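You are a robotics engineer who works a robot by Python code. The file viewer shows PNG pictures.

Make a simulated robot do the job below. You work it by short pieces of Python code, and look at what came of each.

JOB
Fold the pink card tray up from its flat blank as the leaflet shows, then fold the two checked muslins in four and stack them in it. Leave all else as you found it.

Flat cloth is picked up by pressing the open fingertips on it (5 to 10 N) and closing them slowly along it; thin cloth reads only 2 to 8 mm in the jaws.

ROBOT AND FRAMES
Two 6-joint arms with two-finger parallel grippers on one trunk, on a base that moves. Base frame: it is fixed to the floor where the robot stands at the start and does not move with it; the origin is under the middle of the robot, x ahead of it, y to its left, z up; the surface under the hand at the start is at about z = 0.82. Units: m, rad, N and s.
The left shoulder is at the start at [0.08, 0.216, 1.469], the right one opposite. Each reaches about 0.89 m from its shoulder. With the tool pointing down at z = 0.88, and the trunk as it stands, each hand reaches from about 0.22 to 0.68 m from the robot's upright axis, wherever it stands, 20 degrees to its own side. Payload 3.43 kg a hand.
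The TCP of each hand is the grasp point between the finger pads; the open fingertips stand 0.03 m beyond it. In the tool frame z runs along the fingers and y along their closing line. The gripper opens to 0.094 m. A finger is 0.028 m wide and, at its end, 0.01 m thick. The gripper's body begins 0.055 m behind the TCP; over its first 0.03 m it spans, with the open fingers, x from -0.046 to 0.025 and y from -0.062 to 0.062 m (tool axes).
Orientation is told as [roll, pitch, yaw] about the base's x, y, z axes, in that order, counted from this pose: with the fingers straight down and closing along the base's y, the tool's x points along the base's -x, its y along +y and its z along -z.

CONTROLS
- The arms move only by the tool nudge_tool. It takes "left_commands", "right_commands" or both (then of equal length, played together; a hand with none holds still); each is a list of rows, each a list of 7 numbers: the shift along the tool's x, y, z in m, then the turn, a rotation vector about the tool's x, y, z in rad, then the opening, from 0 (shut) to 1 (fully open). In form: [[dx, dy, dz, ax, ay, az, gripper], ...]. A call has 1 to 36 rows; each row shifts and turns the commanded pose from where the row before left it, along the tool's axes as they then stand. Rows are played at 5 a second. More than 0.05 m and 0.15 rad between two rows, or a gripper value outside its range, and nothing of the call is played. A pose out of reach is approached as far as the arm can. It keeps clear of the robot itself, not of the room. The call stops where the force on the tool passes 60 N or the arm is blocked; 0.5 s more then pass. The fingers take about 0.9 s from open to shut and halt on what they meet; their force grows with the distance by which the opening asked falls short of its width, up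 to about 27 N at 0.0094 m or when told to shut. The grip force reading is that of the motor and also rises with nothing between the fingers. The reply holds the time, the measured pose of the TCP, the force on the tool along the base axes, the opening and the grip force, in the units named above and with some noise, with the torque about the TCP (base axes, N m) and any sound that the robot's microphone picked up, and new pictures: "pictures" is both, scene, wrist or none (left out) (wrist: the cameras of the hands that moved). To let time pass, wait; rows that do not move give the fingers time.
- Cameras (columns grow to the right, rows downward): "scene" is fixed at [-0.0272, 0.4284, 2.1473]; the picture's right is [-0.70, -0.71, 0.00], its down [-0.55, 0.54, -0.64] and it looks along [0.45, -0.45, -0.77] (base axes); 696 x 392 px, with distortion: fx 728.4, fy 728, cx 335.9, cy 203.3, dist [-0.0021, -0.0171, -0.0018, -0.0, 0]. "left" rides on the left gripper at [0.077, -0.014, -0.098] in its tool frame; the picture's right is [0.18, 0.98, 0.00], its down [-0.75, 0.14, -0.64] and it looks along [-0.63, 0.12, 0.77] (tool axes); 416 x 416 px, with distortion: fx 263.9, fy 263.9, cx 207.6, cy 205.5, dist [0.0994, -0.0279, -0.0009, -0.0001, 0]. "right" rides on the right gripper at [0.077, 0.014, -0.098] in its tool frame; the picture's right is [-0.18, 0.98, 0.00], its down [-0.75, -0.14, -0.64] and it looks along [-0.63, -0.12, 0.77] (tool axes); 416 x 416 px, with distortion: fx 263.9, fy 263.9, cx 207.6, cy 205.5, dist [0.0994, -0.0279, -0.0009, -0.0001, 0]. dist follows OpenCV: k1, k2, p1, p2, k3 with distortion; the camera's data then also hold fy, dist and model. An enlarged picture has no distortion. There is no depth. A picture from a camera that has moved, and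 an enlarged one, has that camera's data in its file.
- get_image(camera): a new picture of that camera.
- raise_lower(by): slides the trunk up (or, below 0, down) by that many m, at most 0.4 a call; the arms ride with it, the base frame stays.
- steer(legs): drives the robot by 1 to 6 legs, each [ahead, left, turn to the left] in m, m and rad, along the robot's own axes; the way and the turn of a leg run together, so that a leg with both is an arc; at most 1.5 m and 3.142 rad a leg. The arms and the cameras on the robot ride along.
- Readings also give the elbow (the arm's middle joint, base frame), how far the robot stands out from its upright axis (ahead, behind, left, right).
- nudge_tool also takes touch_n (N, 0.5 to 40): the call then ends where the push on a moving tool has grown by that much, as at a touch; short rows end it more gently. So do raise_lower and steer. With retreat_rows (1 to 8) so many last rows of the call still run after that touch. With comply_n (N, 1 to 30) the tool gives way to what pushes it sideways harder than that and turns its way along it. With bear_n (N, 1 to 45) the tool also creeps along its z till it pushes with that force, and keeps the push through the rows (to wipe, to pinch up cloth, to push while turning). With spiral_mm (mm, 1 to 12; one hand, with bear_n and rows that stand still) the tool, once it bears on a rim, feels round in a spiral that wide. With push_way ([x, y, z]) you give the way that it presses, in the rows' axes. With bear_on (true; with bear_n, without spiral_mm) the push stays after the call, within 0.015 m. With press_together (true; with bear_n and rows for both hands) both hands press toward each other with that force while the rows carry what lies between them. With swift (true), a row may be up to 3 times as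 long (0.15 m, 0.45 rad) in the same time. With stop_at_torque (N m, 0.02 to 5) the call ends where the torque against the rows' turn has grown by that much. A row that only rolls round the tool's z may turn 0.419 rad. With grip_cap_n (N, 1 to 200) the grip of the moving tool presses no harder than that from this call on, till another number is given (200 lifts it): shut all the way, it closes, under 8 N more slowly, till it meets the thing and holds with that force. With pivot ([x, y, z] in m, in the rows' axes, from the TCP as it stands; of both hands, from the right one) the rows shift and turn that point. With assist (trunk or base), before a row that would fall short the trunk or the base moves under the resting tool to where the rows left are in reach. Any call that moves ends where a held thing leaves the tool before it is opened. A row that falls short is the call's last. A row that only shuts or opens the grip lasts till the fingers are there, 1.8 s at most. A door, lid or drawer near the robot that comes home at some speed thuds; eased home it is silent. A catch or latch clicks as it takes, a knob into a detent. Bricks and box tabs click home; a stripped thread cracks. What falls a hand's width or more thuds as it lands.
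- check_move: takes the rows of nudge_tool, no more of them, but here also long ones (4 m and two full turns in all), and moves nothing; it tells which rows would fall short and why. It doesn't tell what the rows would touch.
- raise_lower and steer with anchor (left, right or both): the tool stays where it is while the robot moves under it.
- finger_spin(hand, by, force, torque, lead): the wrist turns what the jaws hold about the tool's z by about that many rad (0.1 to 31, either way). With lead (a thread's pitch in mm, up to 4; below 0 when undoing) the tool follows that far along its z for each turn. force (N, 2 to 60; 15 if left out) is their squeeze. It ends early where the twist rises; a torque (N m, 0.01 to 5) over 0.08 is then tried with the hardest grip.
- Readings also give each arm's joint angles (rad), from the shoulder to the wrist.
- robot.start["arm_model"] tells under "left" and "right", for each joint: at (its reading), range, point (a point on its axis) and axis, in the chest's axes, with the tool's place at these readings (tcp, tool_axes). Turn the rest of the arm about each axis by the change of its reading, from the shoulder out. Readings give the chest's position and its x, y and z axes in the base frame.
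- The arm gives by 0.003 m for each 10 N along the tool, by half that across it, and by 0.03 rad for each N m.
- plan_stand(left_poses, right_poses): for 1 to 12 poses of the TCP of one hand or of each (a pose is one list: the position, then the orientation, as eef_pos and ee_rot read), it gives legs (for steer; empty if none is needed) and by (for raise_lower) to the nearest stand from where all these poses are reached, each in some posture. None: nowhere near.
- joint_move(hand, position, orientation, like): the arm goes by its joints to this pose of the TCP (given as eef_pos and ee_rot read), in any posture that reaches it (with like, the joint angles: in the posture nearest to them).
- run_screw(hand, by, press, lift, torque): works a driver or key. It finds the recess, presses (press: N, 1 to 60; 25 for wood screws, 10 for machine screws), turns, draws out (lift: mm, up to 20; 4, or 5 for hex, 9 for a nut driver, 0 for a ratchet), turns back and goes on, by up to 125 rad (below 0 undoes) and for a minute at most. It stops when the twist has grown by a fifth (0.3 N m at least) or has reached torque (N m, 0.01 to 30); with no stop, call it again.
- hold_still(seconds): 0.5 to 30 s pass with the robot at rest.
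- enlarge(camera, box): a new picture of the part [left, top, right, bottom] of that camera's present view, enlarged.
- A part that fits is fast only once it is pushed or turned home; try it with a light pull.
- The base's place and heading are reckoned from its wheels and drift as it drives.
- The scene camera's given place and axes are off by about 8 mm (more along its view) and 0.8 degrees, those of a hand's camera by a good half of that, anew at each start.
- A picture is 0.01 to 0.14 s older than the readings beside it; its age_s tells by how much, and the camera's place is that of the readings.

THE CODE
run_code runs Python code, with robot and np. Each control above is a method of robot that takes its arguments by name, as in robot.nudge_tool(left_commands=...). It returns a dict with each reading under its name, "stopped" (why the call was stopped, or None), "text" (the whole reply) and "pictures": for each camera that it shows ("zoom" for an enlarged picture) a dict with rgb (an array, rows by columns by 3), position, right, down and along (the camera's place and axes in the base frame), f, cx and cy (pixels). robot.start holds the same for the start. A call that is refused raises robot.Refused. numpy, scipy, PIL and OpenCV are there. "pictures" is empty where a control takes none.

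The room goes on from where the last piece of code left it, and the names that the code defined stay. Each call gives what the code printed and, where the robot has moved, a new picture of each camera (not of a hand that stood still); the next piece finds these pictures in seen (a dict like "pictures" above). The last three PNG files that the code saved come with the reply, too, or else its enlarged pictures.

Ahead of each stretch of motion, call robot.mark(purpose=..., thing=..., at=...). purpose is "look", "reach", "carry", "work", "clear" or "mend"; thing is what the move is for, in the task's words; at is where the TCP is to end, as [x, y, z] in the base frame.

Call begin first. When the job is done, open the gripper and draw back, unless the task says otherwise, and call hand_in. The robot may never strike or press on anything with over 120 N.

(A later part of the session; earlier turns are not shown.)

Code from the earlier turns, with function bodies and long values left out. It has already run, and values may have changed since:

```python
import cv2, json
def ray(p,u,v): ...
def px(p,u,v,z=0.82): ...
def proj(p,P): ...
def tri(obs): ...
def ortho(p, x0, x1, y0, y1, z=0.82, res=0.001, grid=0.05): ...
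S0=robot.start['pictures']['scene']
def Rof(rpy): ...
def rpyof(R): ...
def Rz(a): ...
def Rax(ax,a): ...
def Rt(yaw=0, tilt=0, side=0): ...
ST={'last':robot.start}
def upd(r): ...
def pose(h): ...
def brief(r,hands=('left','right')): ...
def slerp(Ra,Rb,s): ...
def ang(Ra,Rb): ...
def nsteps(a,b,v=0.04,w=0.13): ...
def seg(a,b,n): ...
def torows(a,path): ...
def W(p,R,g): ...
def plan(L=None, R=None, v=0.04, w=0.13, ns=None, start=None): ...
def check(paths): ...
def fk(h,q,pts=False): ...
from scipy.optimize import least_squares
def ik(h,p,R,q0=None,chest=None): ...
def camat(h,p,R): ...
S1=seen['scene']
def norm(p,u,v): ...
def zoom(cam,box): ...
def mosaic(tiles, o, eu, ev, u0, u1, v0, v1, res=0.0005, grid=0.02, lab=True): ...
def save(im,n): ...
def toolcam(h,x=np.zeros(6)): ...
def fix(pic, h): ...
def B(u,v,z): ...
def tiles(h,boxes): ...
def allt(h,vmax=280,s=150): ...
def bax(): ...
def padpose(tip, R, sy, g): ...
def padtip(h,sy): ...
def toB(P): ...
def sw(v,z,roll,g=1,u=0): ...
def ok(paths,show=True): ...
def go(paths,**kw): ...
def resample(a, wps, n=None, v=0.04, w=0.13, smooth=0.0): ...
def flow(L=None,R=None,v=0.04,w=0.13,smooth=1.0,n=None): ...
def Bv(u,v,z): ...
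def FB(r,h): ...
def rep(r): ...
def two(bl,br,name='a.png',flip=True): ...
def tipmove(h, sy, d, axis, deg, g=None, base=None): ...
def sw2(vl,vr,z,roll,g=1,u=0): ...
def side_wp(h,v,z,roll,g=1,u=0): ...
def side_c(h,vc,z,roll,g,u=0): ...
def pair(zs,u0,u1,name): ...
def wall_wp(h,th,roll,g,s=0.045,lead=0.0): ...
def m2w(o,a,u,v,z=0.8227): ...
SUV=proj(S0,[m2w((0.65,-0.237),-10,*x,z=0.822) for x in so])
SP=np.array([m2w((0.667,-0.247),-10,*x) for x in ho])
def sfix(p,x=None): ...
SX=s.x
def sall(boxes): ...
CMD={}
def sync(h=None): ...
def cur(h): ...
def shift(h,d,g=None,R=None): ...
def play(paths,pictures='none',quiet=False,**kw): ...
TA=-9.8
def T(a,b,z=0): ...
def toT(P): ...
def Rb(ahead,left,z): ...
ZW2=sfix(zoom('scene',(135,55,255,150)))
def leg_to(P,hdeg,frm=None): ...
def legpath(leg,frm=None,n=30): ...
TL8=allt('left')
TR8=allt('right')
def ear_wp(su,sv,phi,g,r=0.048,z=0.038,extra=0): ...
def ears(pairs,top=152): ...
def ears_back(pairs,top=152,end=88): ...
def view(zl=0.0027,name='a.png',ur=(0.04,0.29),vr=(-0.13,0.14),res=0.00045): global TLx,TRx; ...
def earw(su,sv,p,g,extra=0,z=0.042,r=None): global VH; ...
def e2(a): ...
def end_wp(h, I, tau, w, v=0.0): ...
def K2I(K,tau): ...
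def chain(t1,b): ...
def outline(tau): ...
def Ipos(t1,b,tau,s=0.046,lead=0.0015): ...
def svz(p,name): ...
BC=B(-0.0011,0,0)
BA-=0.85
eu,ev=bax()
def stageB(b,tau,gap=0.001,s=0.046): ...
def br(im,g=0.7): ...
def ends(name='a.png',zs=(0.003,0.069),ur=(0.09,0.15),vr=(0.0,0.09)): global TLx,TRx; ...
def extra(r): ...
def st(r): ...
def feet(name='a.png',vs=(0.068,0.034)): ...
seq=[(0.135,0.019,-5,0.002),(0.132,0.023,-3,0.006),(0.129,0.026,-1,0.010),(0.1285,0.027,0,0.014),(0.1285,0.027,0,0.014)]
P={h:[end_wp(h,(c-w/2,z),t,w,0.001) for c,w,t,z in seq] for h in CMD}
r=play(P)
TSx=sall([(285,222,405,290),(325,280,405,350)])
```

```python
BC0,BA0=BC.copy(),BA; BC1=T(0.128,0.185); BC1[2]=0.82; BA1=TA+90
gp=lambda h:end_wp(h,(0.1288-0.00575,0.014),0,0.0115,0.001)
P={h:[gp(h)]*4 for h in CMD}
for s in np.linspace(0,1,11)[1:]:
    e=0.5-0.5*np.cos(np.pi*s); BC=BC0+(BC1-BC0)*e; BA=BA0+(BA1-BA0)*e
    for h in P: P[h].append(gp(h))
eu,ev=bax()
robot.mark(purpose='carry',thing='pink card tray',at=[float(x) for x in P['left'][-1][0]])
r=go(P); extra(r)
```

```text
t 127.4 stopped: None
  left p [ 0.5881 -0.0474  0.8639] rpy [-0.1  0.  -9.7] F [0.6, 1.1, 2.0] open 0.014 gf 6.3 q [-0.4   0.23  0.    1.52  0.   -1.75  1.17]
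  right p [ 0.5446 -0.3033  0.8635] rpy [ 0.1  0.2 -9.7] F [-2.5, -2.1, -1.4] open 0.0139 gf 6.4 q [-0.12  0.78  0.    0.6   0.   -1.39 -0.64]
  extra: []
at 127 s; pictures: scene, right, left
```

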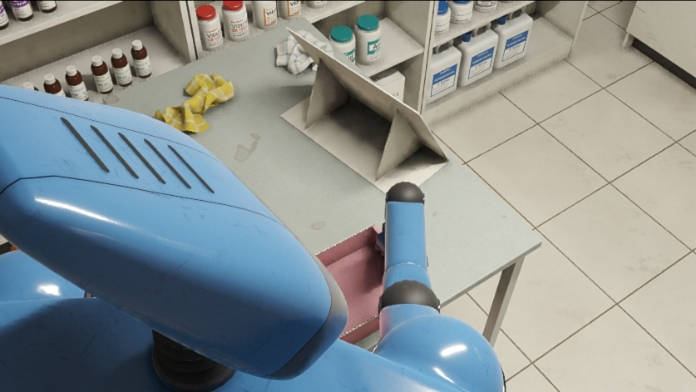

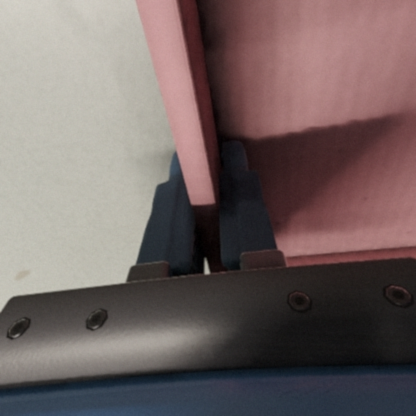

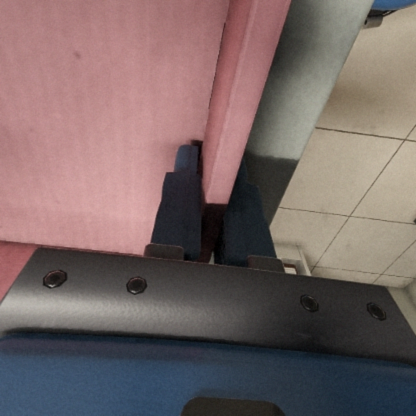

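```python
hd=np.rad2deg(ST['last']['robot x, y, heading'][2])
Lw=[shift('left',[0,0,0.0],g=0.45),shift('left',[0,0,0.075],g=0.5),W(Rb(0.50,0.20,0.98),Rt(hd,12),0.7)]
Rw=[shift('right',[0,0,0.0],g=0.45),shift('right',[0,0,0.075],g=0.5),W(Rb(0.52,-0.20,0.98),Rt(hd,12),0.7)]
robot.mark(purpose='clear',thing='pink card tray',at=[float(x) for x in Lw[-1][0]])
P=plan(L=Lw[:1],R=Rw[:1],ns=[3]); P2={h:resample(P[h][-1],w[1:],9,smooth=0.8) for h,w in (('left',Lw),('right',Rw))}
P={h:P[h]+P2[h] for h in P}
r=go(P); extra(r)
x,y,hdr=ST['last']['robot x, y, heading']; f=np.array([np.cos(hdr),np.sin(hdr),0]); l=np.array([-f[1],f[0],0])
ims=[]
for z in (0.06,0.2):
    ims.append(np.hstack([mosaic(t,[x,y,z],-l,f,-0.4,0.4,0.0,0.45,res=0.0015,grid=0.05) for t in (TL8,TR8)]))
save(np.vstack(ims),'a.png')
```

```text
t 131.3 stopped: None
  left p [0.7212 0.0344 0.9797] rpy [  0.  -12.1 -53.8] F [1.9, -1.5, 1.7] open 0.0659 gf 0.1 q [-0.04  0.14  0.    2.   -0.01 -1.93  0.03]
  right p [ 0.4104 -0.2202  0.9797] rpy [  0.2 -12.1 -53.6] F [-1.4, -1.1, 0.2] open 0.0659 gf 0.0 q [-0.03  0.18  0.    1.94 -0.   -1.91  0.03]
  extra: []
at 131 s; pictures: scene, right, left, a.png
```

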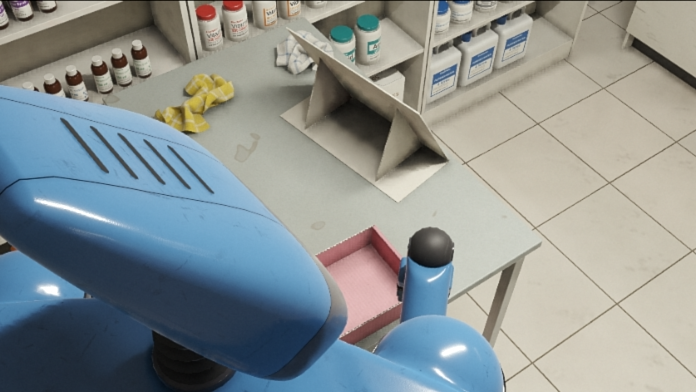

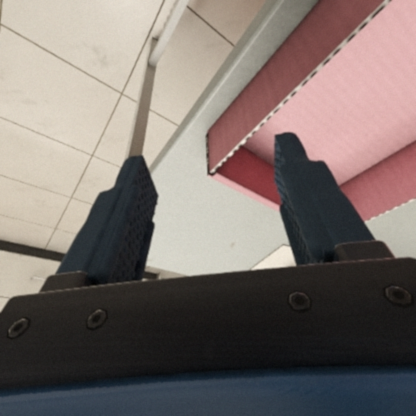

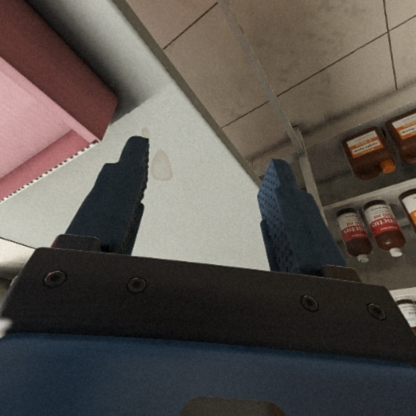

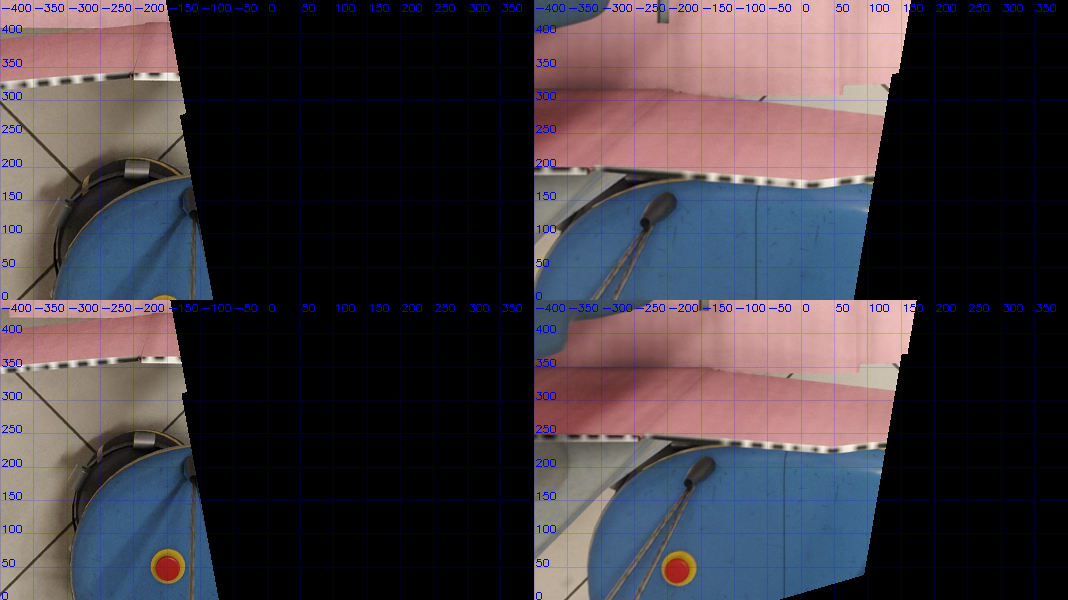

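```python
HB=TA-90
l1=leg_to(T(0.17,-0.41),-80); p1=legpath(l1); l2=leg_to(T(0.60,-0.315),HB,p1[-1]); p2=legpath(l2,p1[-1])
def clear_(q):
    x,y,h=q; m=1
    for c in ([0.15,0.19],[0.15,-0.19]):
        t=toT(np.array([x,y,0])+Rz(h)@np.array(c+[0])); m=min(m,np.hypot(max(0,-t[0]),max(0,-t[1]))-0.11)
    return m
print(l1,l2,min(clear_(q) for q in p1+p2))
robot.mark(purpose='reach',thing='yellow checked muslin',at=[float(x) for x in T(0.80,0.19,0.16)])
r=upd(robot.steer(legs=[l1,l2])); sync(); brief(r); extra(r); print(r['robot x, y, heading'],toT(r['robot x, y, heading']))
```

```text
[0.09761374476365807, 0.44751755044291447, -0.4592634015954635] [0.16835218454695394, 0.40929296326523806, -0.3455751918948762] 0.05499947475273574
t 136.5 stopped: None
  left p [ 1.2463 -0.268   0.9804] rpy [  0.1 -12.1 -98. ] F [0.6, -2.9, 2.3] open 0.0659 gf 0.1 q [-0.04  0.14  0.    2.   -0.01 -1.93  0.04]
  right p [ 0.8462 -0.2338  0.9799] rpy [  0.2 -12.1 -97.8] F [-2.9, 1.8, 0.2] open 0.0659 gf 0.0 q [-0.03  0.19  0.    1.94 -0.   -1.91  0.03]
  extra: []
[1.1185, 0.2502, -1.707] [ 0.5989 -0.3283 -2.5274]
at 136 s; pictures: scene, right, left
```

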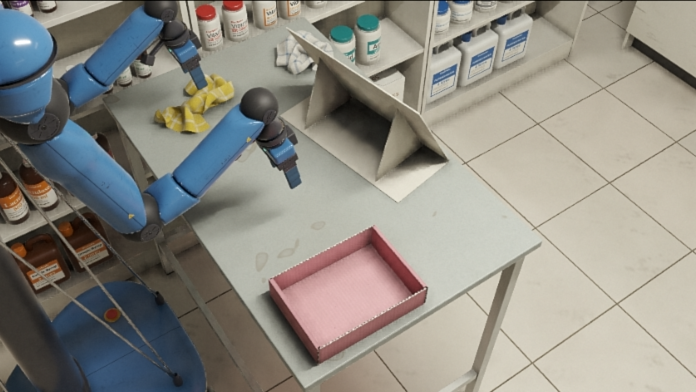

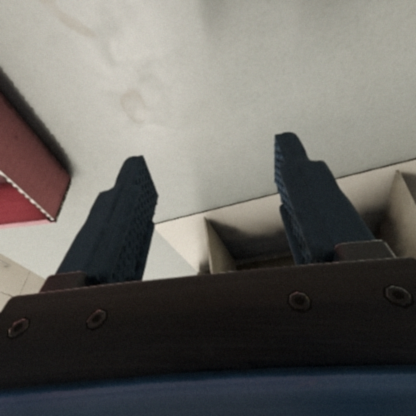

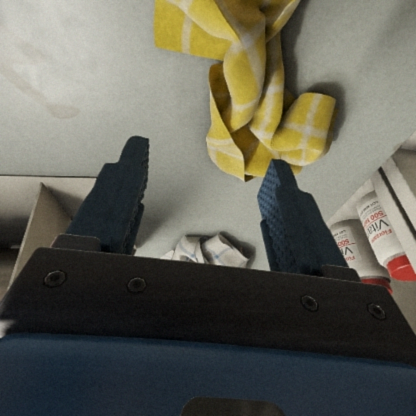

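```python
def tmos(tl,a0,a1,b0,b1,z=0.0,res=0.0005,grid=0.02,gam=0.85):
    # robot's view: up = +b (ahead), left = +a
    ea=T(1,0)-T(0,0); eb=T(0,1)-T(0,0)
    im=br(mosaic(tl,T(0,0,z),-ea,eb,-a1,-a0,b0,b1,res=res,grid=0),gam); ov=im.copy()
    A=np.arange(np.ceil(a0/grid)*grid,a1,grid); Bs=np.arange(np.ceil(b0/grid)*grid,b1,grid)
    for g in A: c=int(round((a1-g)/res)); cv2.line(ov,(c,0),(c,im.shape[0]),(0,0,255),1)
    for g in Bs: c=int(round((b1-g)/res)); cv2.line(ov,(0,c),(im.shape[1],c),(0,0,255),1)
    im=cv2.addWeighted(im,0.88,ov,0.12,0)
    for g in A: cv2.putText(im,'%d'%round(g*1000),(int(round((a1-g)/res))+1,11),0,0.35,(200,0,0),1)
    for g in Bs: cv2.putText(im,'%d'%round(g*1000),(1,int(round((b1-g)/res))-1),0,0.35,(200,0,0),1)
    return im
TLb=allt('left'); TRb=allt('right')
TSb=sall([(x,y,x+160,y+90) for x in (130,270) for y in (60,135,210,285)])
save(np.vstack([tmos(TSb,0.2,0.85,0.05,0.47,res=0.0008,grid=0.05),tmos(TRb,0.2,0.85,0.05,0.47,res=0.0008,grid=0.05)]),'a.png')
save(np.hstack([tmos(TSb,0.55,0.98,0.05,0.47,res=0.0007,grid=0.05),tmos(TLb,0.55,0.98,0.05,0.47,res=0.0007,grid=0.05)]),'b.png')
save(zoom('scene',(262,220,435,370))['rgb'],'c.png')
```

```text
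at 136 s; pictures: a.png, b.png, c.png
```

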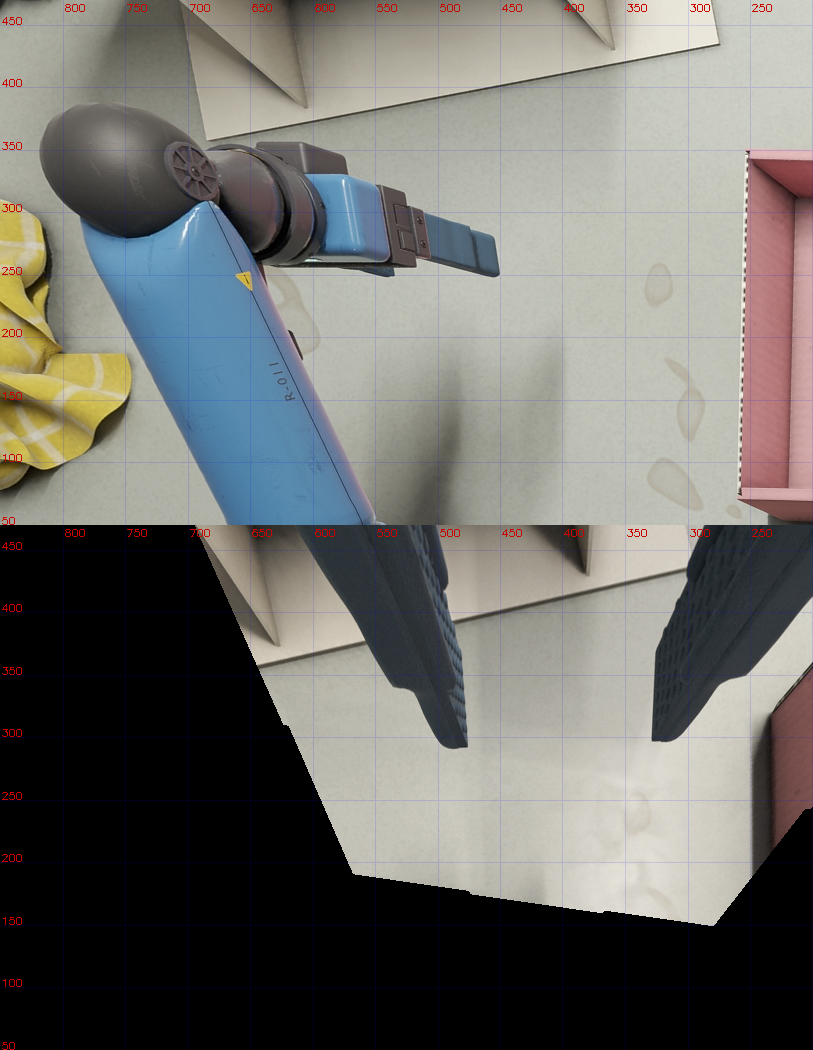

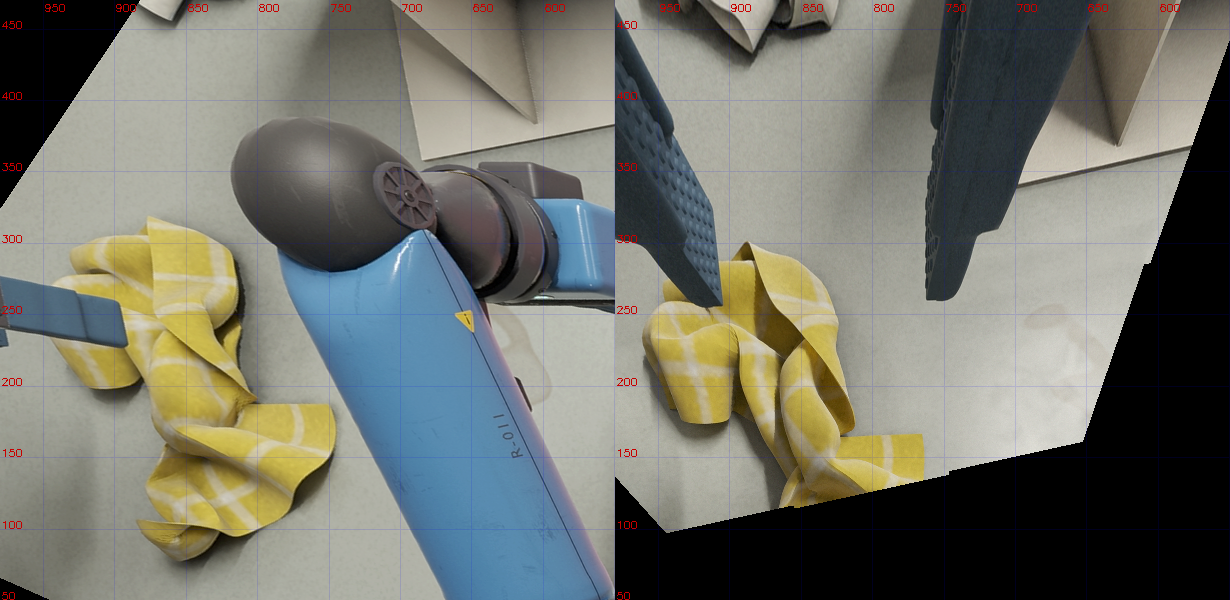

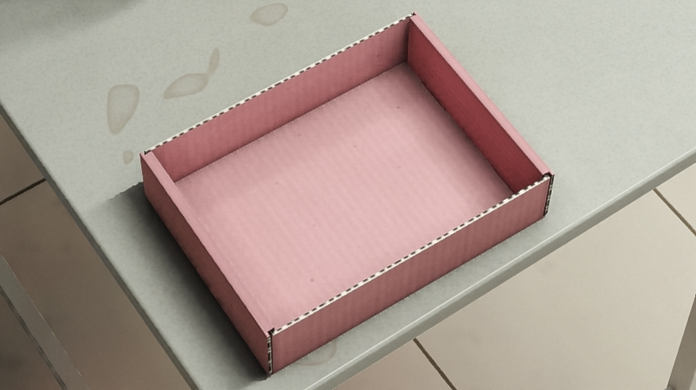

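```python
za=zoom('scene',(270,160,320,195)); zb=zoom('scene',(175,60,225,95))
save(np.vstack([br(za['rgb']),br(zb['rgb'])]),'a.png')
for h,z in (('right',za),('left',zb)):
    p,R=pose(h); w=ST['last'][h+'_opening']/2
    for sy in (-1,1):
        print(h,sy,proj(sfix(z),[p+R@np.array([sx*0.014,sy*(w+0.006),0.03]) for sx in (1,-1)]).round(0).tolist())
save(br(zoom('scene',(145,65,245,140))['rgb'],0.9),'b.png')
a=zoom('left',(145,0,345,200)); save(br(a['rgb'][::-1,::-1].copy(),0.9),'c.png')
```

```text
right -1 [[227.0, 281.0], [342.0, 200.0]]
right 1 [[12.0, 43.0], [125.0, -35.0]]
left -1 [[199.0, 320.0], [305.0, 252.0]]
left 1 [[33.0, 132.0], [137.0, 65.0]]
at 136 s; pictures: a.png, b.png, c.png
```

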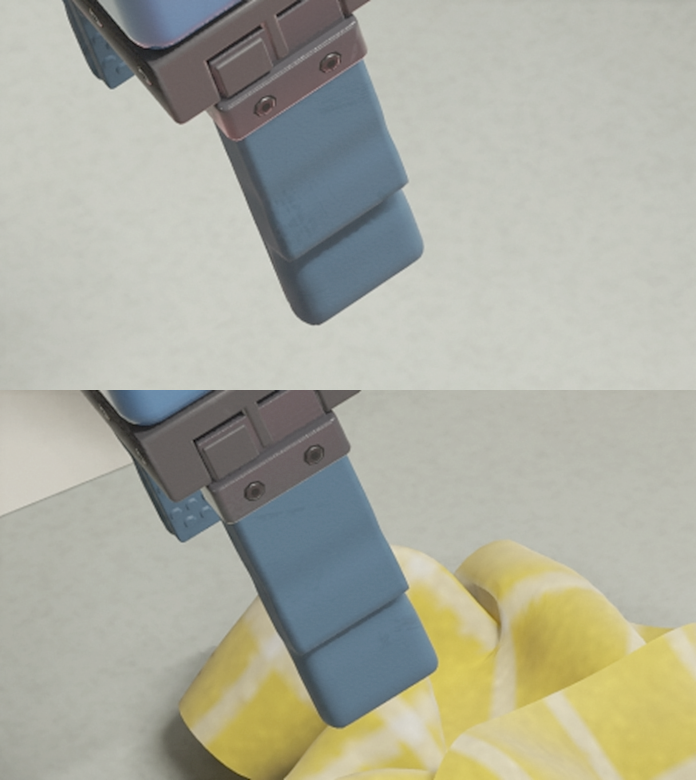

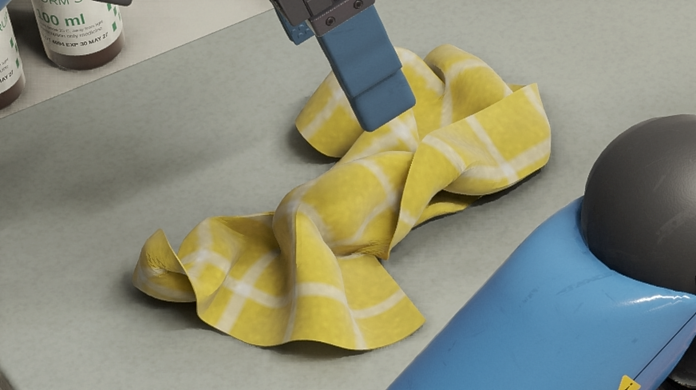

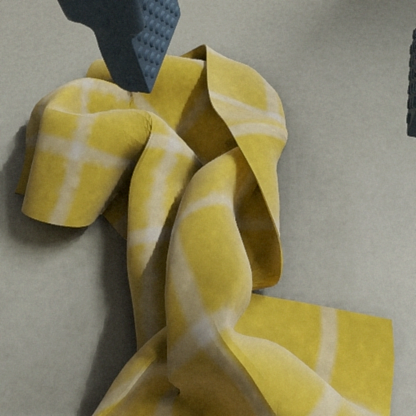

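```python
obs=[]  # (picture, pixel, point in present frame, sigma px)
for h,z,uv in (('right',za,[(311,329),(428,254)]),('left',zb,[(334,342),(442,279)])):
    p,R=pose(h); w=ST['last'][h+'_opening']/2
    for sx,q in zip((1,-1),uv): obs.append((z,np.array(q),p+R@np.array([sx*0.014,-(w+0.006),0.03]),6))
for (a,b),(a2,b2),z in [((606,384),(628.5,370.5),0.003),((360,430),(380,430),0.003),((323,243),(340,240),0)]:
    obs.append((S0,proj(sfix(S0),T(a/1e3,b/1e3))[0],T(a2/1e3,b2/1e3),1.8))
def drift(c,d):
    c=dict(c); Q=Rz(d[2]); o=np.array([1.0,-0.2,0]); c['position']=Q@(c['position']-o)+o+[d[0],d[1],0]
    for k in ('right','down','along'): c[k]=Q@c[k]
    return c
def f(x):
    r_=[(proj(sfix(S0,x[:6]),SP)-SUV).ravel()/0.4,x[:3]/0.007,x[3:6]/0.01]
    for pic,q,Pw,s in obs: r_.append((proj(drift(sfix(pic,x[:6]),x[6:]),Pw)[0]-q)/s)
    return np.concatenate(r_)
s=least_squares(f,np.r_[SX,0,0,0]); print(s.x,np.round(s.fun[14:],1))
SX_old=SX.copy(); SX=s.x[:6]; DR=s.x[6:]
def scam(p): return drift(sfix(p),DR)
def sall(boxes): return [scam(zoom('scene',b)) for b in boxes]
TCn={n:px(scam(S1),u,v,0.8204) for n,(u,v) in dict(FL=(103,98),FR=(303,14),NR=(541,243),NL=(304.5,388)).items()}
TO=TCn['NL']; d=TCn['FL']-TCn['NL']; TA=np.rad2deg(np.arctan2(d[1],d[0])); print(TO,TA,{k:toT(v) for k,v in TCn.items()})
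print('robot',toT(np.r_[ST['last']['robot x, y, heading'][:2],0.82]),np.rad2deg(ST['last']['robot x, y, heading'][2])-TA+90)
zs=scam(zoom('scene',(145,65,245,140))); zl=fix(a if False else zoom('left',(145,0,345,200)),'left')
def fl(u,v): return (415-u,415-v)
for n,s_,l_ in [('near corner',(425,321),fl(391,320)),('top corner',(537,83),fl(206,45)),('far-left end',(296,123),fl(22,213)),('far-left end2',(339,158),fl(90,225))]:
    X,e=tri([(zs,*s_),(zl,*l_)]); print(n,toT(X),np.round(e,4))
```

```text
[ 0.0037 -0.0011  0.0018 -0.0048 -0.002   0.0138  0.0188  0.0115  0.0374] [-0.1  0.4 -0.1 -0.2 -0.4 -0.3 -0.6 -0.7  0.9  0.6  2.3  0.7  1.1  0.4]
[0.4841 0.0219 0.8204] -7.808249861495713 {'FL': array([1.0121, 0.    , 0.    ]), 'FR': array([1.0293, 0.6483, 0.    ]), 'NR': array([-0.0009,  0.6357, -0.    ]), 'NL': array([ 0., -0.,  0.])}
robot [ 0.5975 -0.3124 -0.0004] 0.00435423266418411
near corner [0.7476 0.1853 0.0057] [0.0001 0.0001]
top corner [0.8579 0.3101 0.0187] [0.002 0.002]
far-left end [0.9038 0.1938 0.0174] [0.0001 0.0001]
far-left end2 [0.8798 0.2029 0.0044] [0.0019 0.0019]
at 136 s; pictures: 536_zoom.png, 537_zoom.png
```

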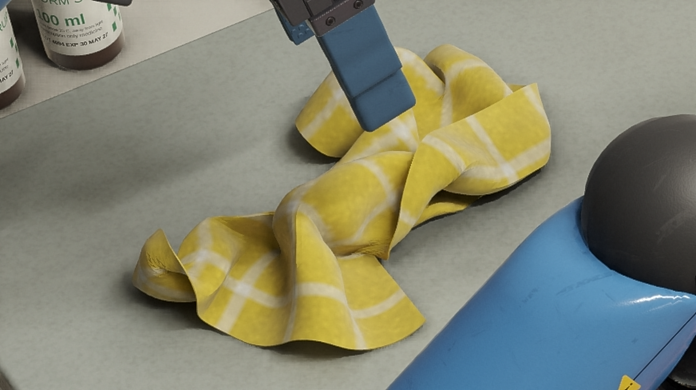

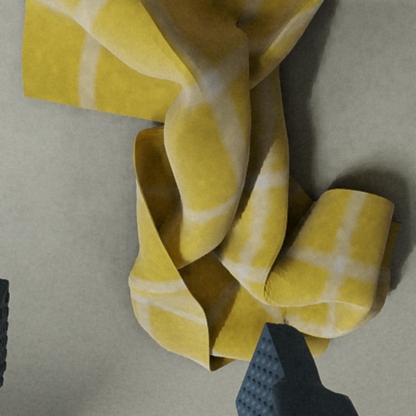

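```python
z1=scam(zoom('scene',(148,100,196,136))); save(br(z1['rgb'],0.9),'a.png')
z2=scam(zoom('scene',(180,72,240,112))); save(br(z2['rgb'],0.9),'b.png')
save(br(ZW2['rgb'],0.9),'c.png')
```

```text
at 136 s; pictures: a.png, b.png, c.png
```

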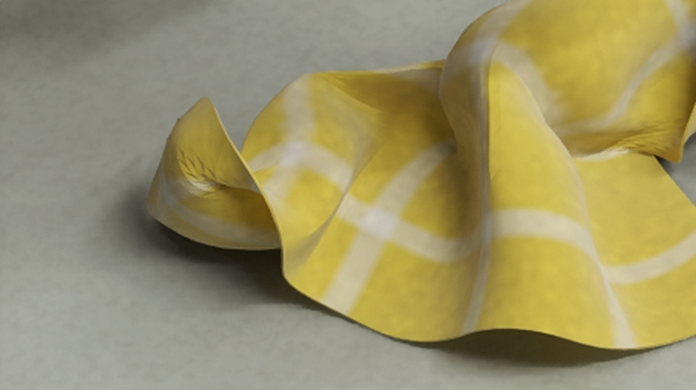

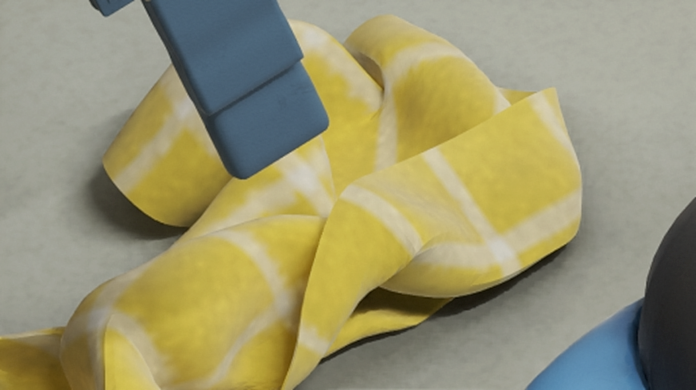

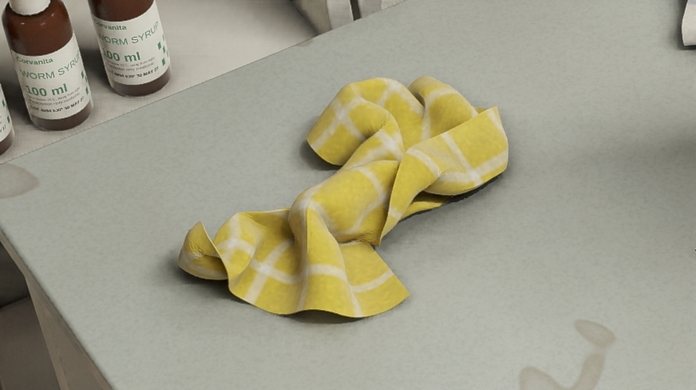

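```python
def RT(yaw=0,tilt=0,side=0): return Rt(TA-90+yaw,tilt,side)
def tipw(a,b,z,R,g):
    # TCP pose that puts the middle of the fingertips at (a,b,z) of the table
    return W(T(a,b,z)-R@np.array([0,0,0.03]),R,g)
def tipnow(h): p,R=pose(h); return toT(p+R@np.array([0,0,0.03]))
robot.mark(purpose='reach',thing='corners of the yellow checked muslin',at=[float(x) for x in T(0.865,0.09,0.06)])
P=flow(L=[tipw(0.86,0.10,0.085,RT(-90,14),0.6)],R=[tipw(0.66,0.17,0.09,RT(0,5,12),0.45)],w=0.14)
r=go(P)
TLb=allt('left'); TRb=allt('right')
zl=fix(zoom('left',(130,40,330,240)),'left'); save(br(zl['rgb'],0.8),'a.png')
save(np.hstack([tmos(TLb,0.72,0.95,0.04,0.26,z=0.01,res=0.0004,grid=0.02),tmos(TRb,0.72,0.95,0.04,0.26,z=0.003,res=0.0004,grid=0.02)]),'b.png')
```

```text
CHECK: left hand would fall short: row 11, 12 (row 11: joint 5 at its end (1 is at the shoulder); short by 0.01 m and 0.14 rad; the last pose is in reach with the trunk moved by 0.05 m; with assist the robot looks for a place from which the rows are in reach)
Traceback (most recent call last):
  File "code74", line 9, in <module>
    r=go(P)
  File "code15", line 10, in go
    if not ok(paths): raise RuntimeError('not in reach')
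                      ^^^^^^^^^^^^^^^^^^^^^^^^^^^^^^^^^^
RuntimeError: not in reach
at 136 s; pictures: scene
```

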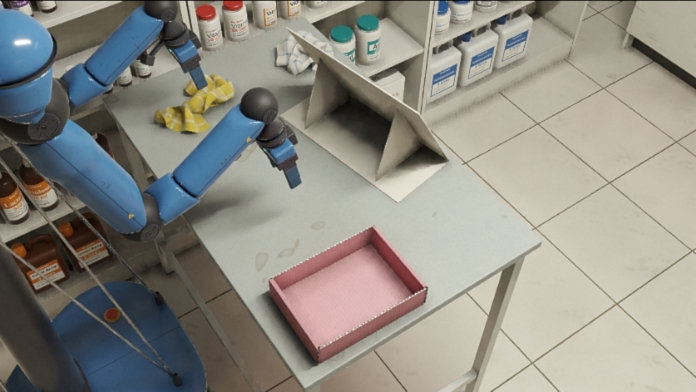

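```python
r=upd(robot.raise_lower(by=0.09)); sync()
TLb=allt('left'); ZLh=fix(zoom('left',(130,0,330,200)),'left'); save(br(ZLh['rgb'][::-1,::-1].copy(),0.8),'c.png')
P=flow(L=[tipw(0.86,0.10,0.085,RT(-90,14),0.6)],R=[tipw(0.66,0.17,0.09,RT(0,5,12),0.45)],w=0.14)
r=go(P)
TLb=allt('left'); TRb=allt('right')
zl=fix(zoom('left',(130,40,330,240)),'left'); save(br(zl['rgb'],0.8),'a.png')
save(np.hstack([tmos(TLb,0.72,0.95,0.04,0.26,z=0.01,res=0.0004,grid=0.02),tmos(TRb,0.72,0.95,0.04,0.26,z=0.003,res=0.0004,grid=0.02)]),'b.png')
```

```text
t 141.7 stopped: None
  left p [ 1.3292 -0.194   0.9349] rpy [ -0.1 -14.2 172.5] F [1.0, -1.0, 0.8] open 0.0569 gf 0.0 q [ 0.3  -0.03  0.    1.76  0.24 -1.8  -1.83]
  right p [ 1.1081 -0.2318  0.94  ] rpy [ 11.9  -4.9 -99. ] F [-1.4, 0.5, 1.2] open 0.0419 gf 0.0 q [-0.54  0.24  0.    1.44  0.13 -1.5   0.56]
at 142 s; pictures: scene, right, left, c.png, a.png, b.png
```

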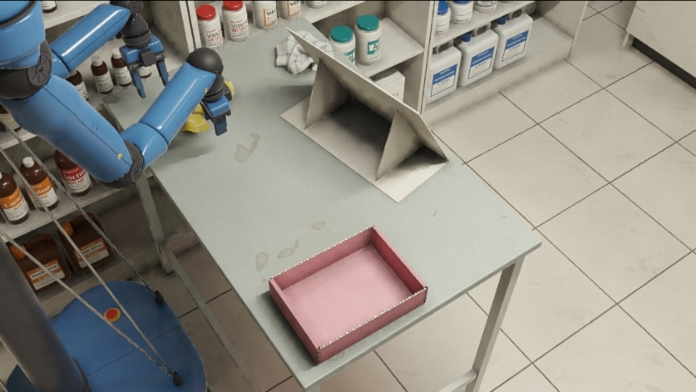

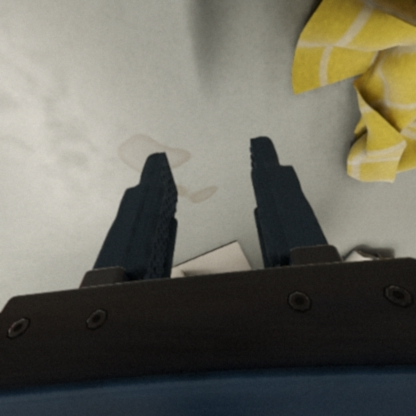

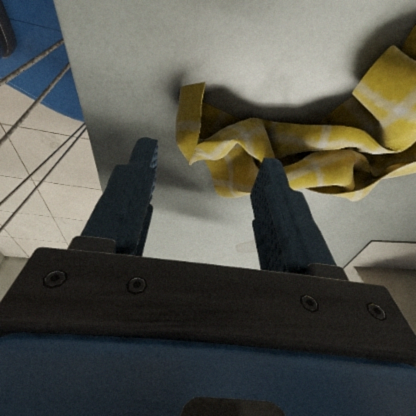

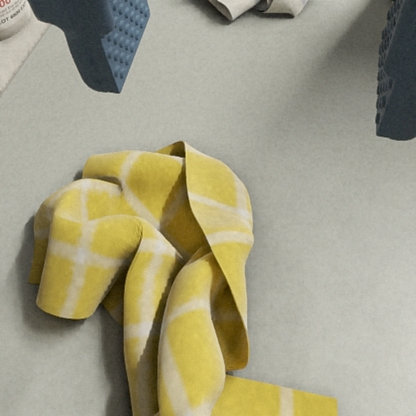

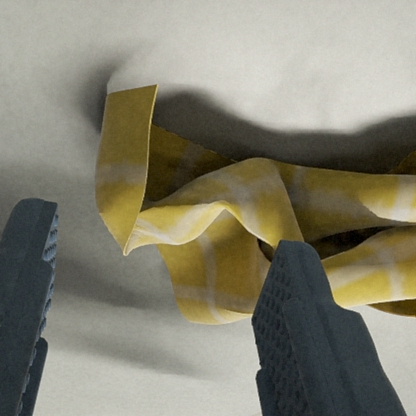

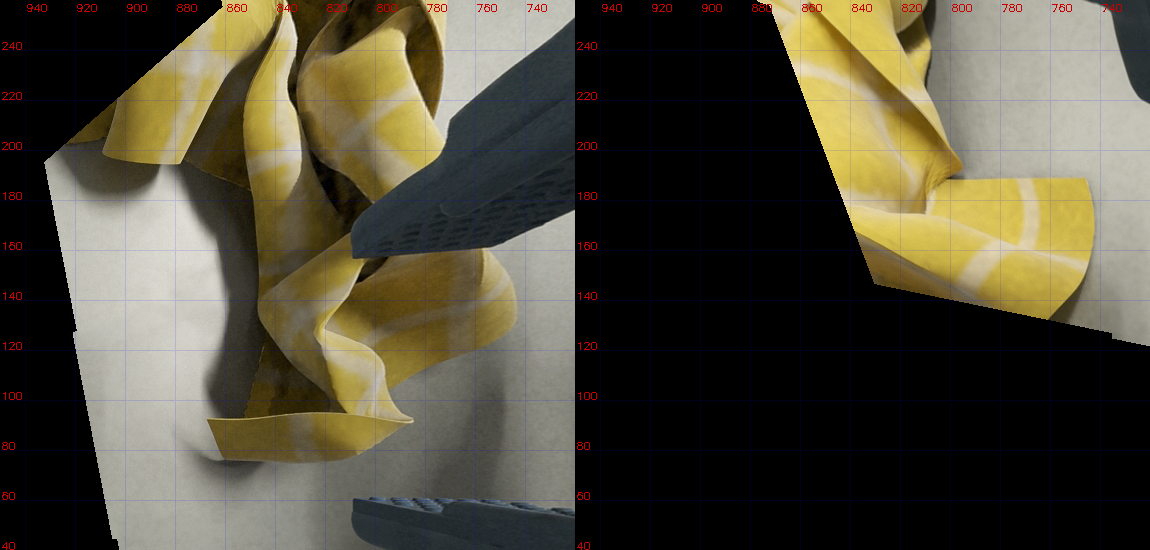

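```python
for n,s_,l_ in [('tip',(205,98),(157,85)),('low',(148,207),(107,94)),('kink',(281,240),(126,254)),('stripe',(258,185),(148,166))]:
    X,e=tri([(z1,*s_),(zl,*l_)]); print(n,toT(X),np.round(e,4))
zr=fix(zoom('right',(270,0,390,120)),'right'); save(br(zr['rgb']),'a.png')
pr_=fix(seen['right'],'right')
X,e=tri([(zs,425,321),(pr_,295,94)]); print(toT(X),e, toT(px(pr_,295,94,0.823)))
```

```text
tip [0.8702 0.0965 0.017 ] [0.0042 0.0042]
low [0.8569 0.0765 0.004 ] [0.0004 0.0004]
kink [0.8037 0.0915 0.0277] [0.0001 0.0001]
stripe [0.8375 0.0967 0.0148] [0.0022 0.0022]
[0.7419 0.1835 0.0119] [np.float64(0.0006307275199395535), np.float64(0.0006307275199394596)] [0.7468 0.189  0.0026]
at 142 s; pictures: a.png
```

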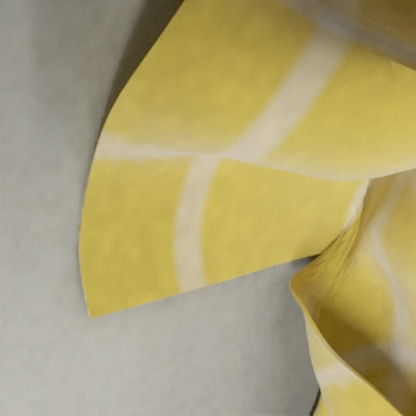

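```python
gR=0.036/0.094; gL=0.048/0.094
l1=tipw(0.858,0.088,0.035,RT(-90,16),gL); l2=tipw(0.858,0.088,0.010,RT(-90,16),gL)
r1=tipw(0.755,0.174,0.03,RT(0,0,0),gR); r2=tipw(0.756,0.174,-0.003,RT(0,0,0),gR)
robot.mark(purpose='reach',thing='corners of the yellow checked muslin',at=[float(x) for x in r2[0]])
P=flow(L=[l1],R=[tipw(0.735,0.174,0.06,RT(0,0,3),gR),r1],v=0.03)
r=go(P)
TLb=allt('left'); TRb=allt('right')
save(np.hstack([tmos(TLb,0.78,0.92,0.04,0.16,z=0.02,res=0.0003,grid=0.01),tmos(TRb,0.70,0.84,0.11,0.23,z=0.003,res=0.0003,grid=0.01)]),'b.png')
print(tipnow('left'),tipnow('right'))
```

```text
t 143.6 stopped: None
  left p [ 1.3292 -0.1821  0.885 ] rpy [ -0.3 -16.1 172.5] F [1.3, -1.5, 2.4] open 0.047 gf 0.0 q [ 0.33 -0.05  0.    1.61  0.26 -1.66 -1.88]
  right p [ 1.2076 -0.2523  0.8821] rpy [  0.2   0.1 -98. ] F [-2.8, -0.5, 0.2] open 0.0358 gf 0.1 q [-0.74  0.72  0.    0.49  0.   -1.2   0.75]
Traceback (most recent call last):
  File "code77", line 9, in <module>
    save(np.hstack([tmos(TLb,0.78,0.92,0.04,0.16,z=0.02,res=0.0003,grid=0.01),tmos(TRb,0.70,0.84,0.11,0.23,z=0.003,res=0.0003,grid=0.01)]),'b.png')
         ~~~~~~~~~^^^^^^^^^^^^^^^^^^^^^^^^^^^^^^^^^^^^^^^^^^^^^^^^^^^^^^^^^^^^^^^^^^^^^^^^^^^^^^^^^^^^^^^^^^^^^^^^^^^^^^^^^^^^^^^^^^^^^^^^
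ValueError: all the input array dimensions except for the concatenation axis must match exactly, but along dimension 0, the array at index 0 has size 400 and the array at index 1 has size 401
at 144 s; pictures: scene, right, left, 578_zoom.png, 579_zoom.png, 580_zoom.png
```

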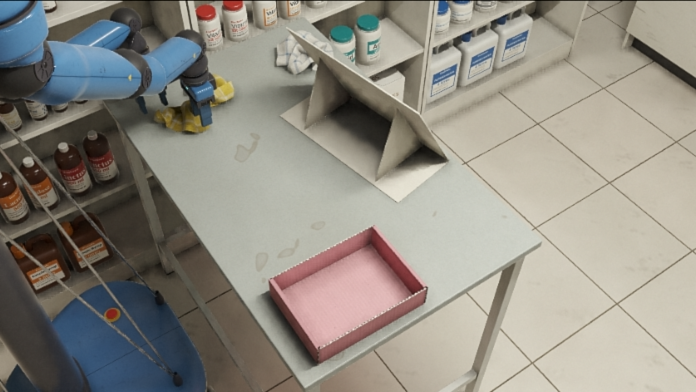

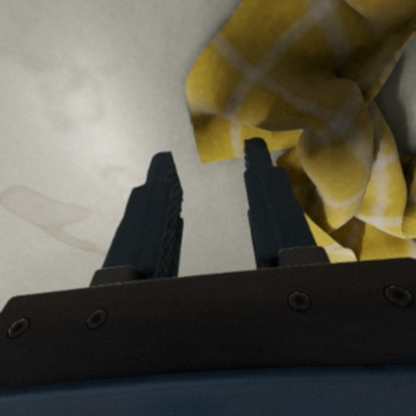

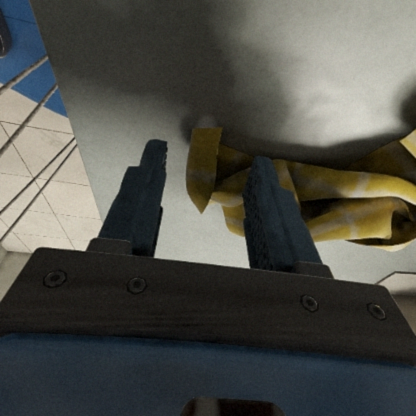

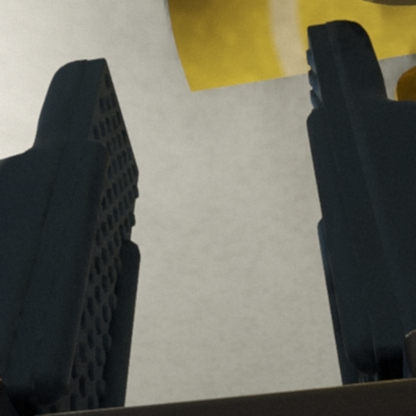

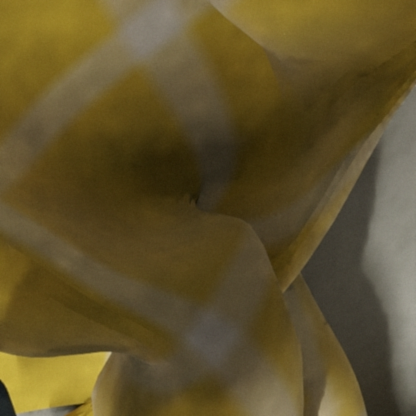

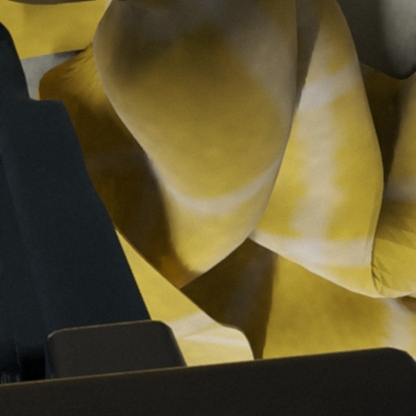

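```python
def hs(ims): h=min(i.shape[0] for i in ims); return np.hstack([i[:h] for i in ims])
def vs(ims): w=min(i.shape[1] for i in ims); return np.vstack([i[:,:w] for i in ims])
save(hs([tmos(TLb,0.78,0.92,0.04,0.16,z=0.02,res=0.0003,grid=0.01),tmos(TRb,0.70,0.84,0.11,0.23,z=0.003,res=0.0003,grid=0.01)]),'b.png')
print(tipnow('left'),tipnow('right'))
pl=fix(seen['left'],'left')
for n,a_,b_ in [('tip',(157,85),(221,128)),('low',(107,94),(192,128)),('kink',(126,254),(202,213))]:
    X,e=tri([(zl,*a_),(pl,*b_)]); print(n,toT(X),np.round(e,4))
print(ik('right',r2[0],r2[1]))
```

```text
[0.8567 0.0872 0.0358] [0.7542 0.1733 0.0317]
tip [0.8671 0.0923 0.0102] [0.0003 0.0003]
low [ 0.8539  0.0757 -0.001 ] [0.0002 0.0002]
kink [0.8114 0.0912 0.0354] [0. 0.]
(array([-0.7458,  0.8005,  0.    ,  0.2178,  0.0002, -0.9954,  0.7462]), np.float64(0.014631463764150001))
at 144 s; pictures: b.png
```

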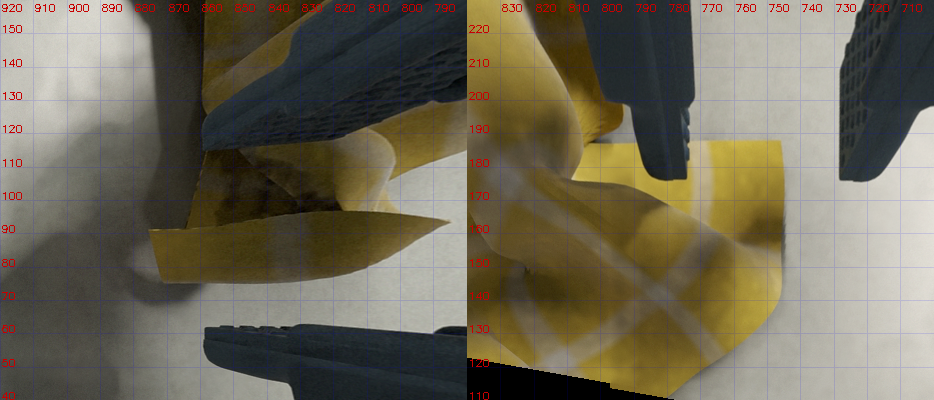

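```python
gL=0.034/0.094
P=plan(L=[tipw(0.851,0.0845,0.0345,RT(-90,16),gL)],R=[tipw(0.7575,0.174,0.031,RT(0,0,0),gR)],ns=[2]); r=go(P,quiet=True)
r=upd(robot.raise_lower(by=-0.027)); sync(); print(tipnow('left'),tipnow('right'))
P=plan(R=[tipw(0.7575,0.174,-0.004,RT(0,0,0),gR)]*2,ns=[4,2]); r=go(P,pictures='both'); print(tipnow('right'))
a=zoom('left',(140,90,300,250))['rgb']; b=zoom('right',(130,90,290,250))['rgb']; save(br(np.hstack([a,b]),0.6),'a.png')
```

```text
[0.8502 0.0839 0.0085] [0.7564 0.1737 0.0055]
t 146.7 stopped: None
  right p [ 1.2116 -0.2545  0.8512] rpy [  0.2  -0.3 -97.5] F [-5.2, 0.8, 12.3] open 0.0355 gf 0.1 q [-0.75  0.85  0.    0.2  -0.   -1.04  0.74]
[0.7585 0.1752 0.0008]
at 147 s; pictures: scene, right, left, a.png
```

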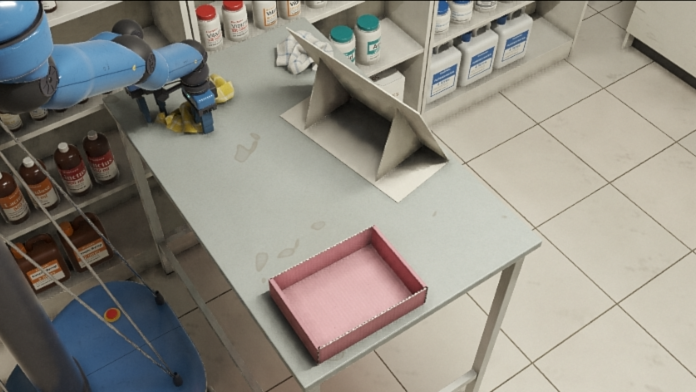

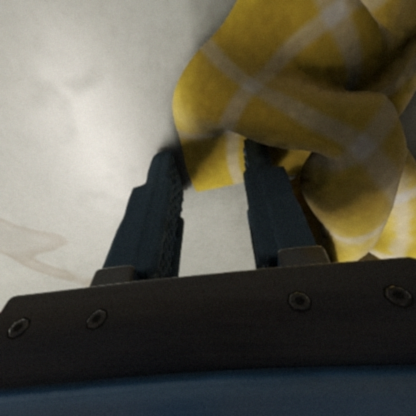

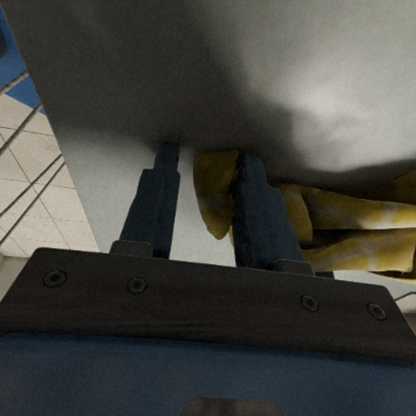

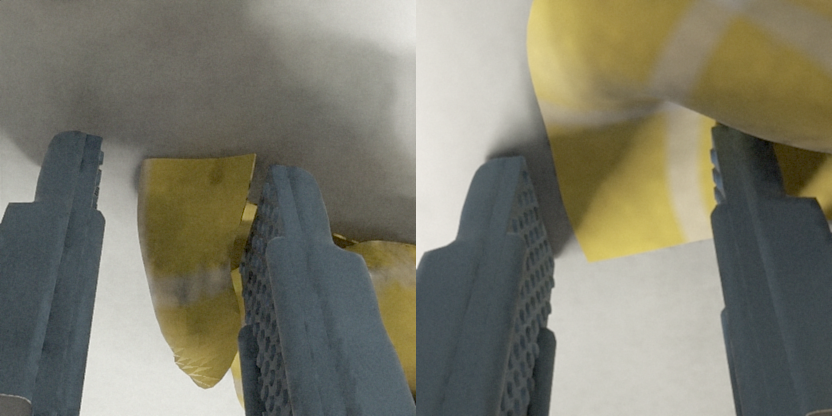

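```python
robot.mark(purpose='work',thing='corners of the yellow checked muslin',at=[float(x) for x in cur('right')[0]])
P=plan(L=[shift('left',[0,0,-0.001],g=0)]*2,R=[shift('right',[0,0,0.001],g=0)]*2,ns=[7,3]); r=go(P); extra(r)
P=flow(L=[tipw(0.851,0.088,0.06,RT(-90,12),0)],R=[tipw(0.745,0.172,0.03,RT(-8,4),0),tipw(0.71,0.16,0.06,RT(-25,5),0)],v=0.02); r=go(P); extra(r)
a=zoom('left',(130,70,310,250))['rgb']; b=zoom('right',(120,70,300,250))['rgb']; save(br(np.hstack([a,b]),0.6),'a.png')
save(zoom('scene',(130,55,270,150))['rgb'],'b.png')
```

```text
t 156.1 stopped: None
  left p [ 1.3232 -0.1781  0.8571] rpy [  0.  -16.1 172.5] F [-0.1, 0.5, 1.7] open 0.0018 gf 27.4 q [ 0.31 -0.06  0.    1.63  0.27 -1.65 -1.87]
  right p [ 1.2129 -0.2549  0.8513] rpy [  0.2  -0.4 -97.4] F [-1.7, 0.9, 10.1] open 0.0022 gf 27.0 q [-0.75  0.82  0.    0.27 -0.   -1.08  0.74]
  extra: []
t 157.7 stopped: None
  left p [ 1.3217 -0.1823  0.9095] rpy [  0.2 -12.2 172.1] F [0.9, 0.3, 1.2] open 0.0018 gf 27.1 q [ 0.27 -0.07  0.    1.81  0.21 -1.79 -1.8 ]
  right p [ 1.1662 -0.2295  0.91  ] rpy [  -0.1   -5.3 -122.7] F [-4.0, -0.3, 0.9] open 0.0022 gf 26.8 q [-0.74  0.42  0.    1.18 -0.09 -1.57  1.17]
  extra: []
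at 158 s; pictures: scene, right, left, a.png, b.png
```

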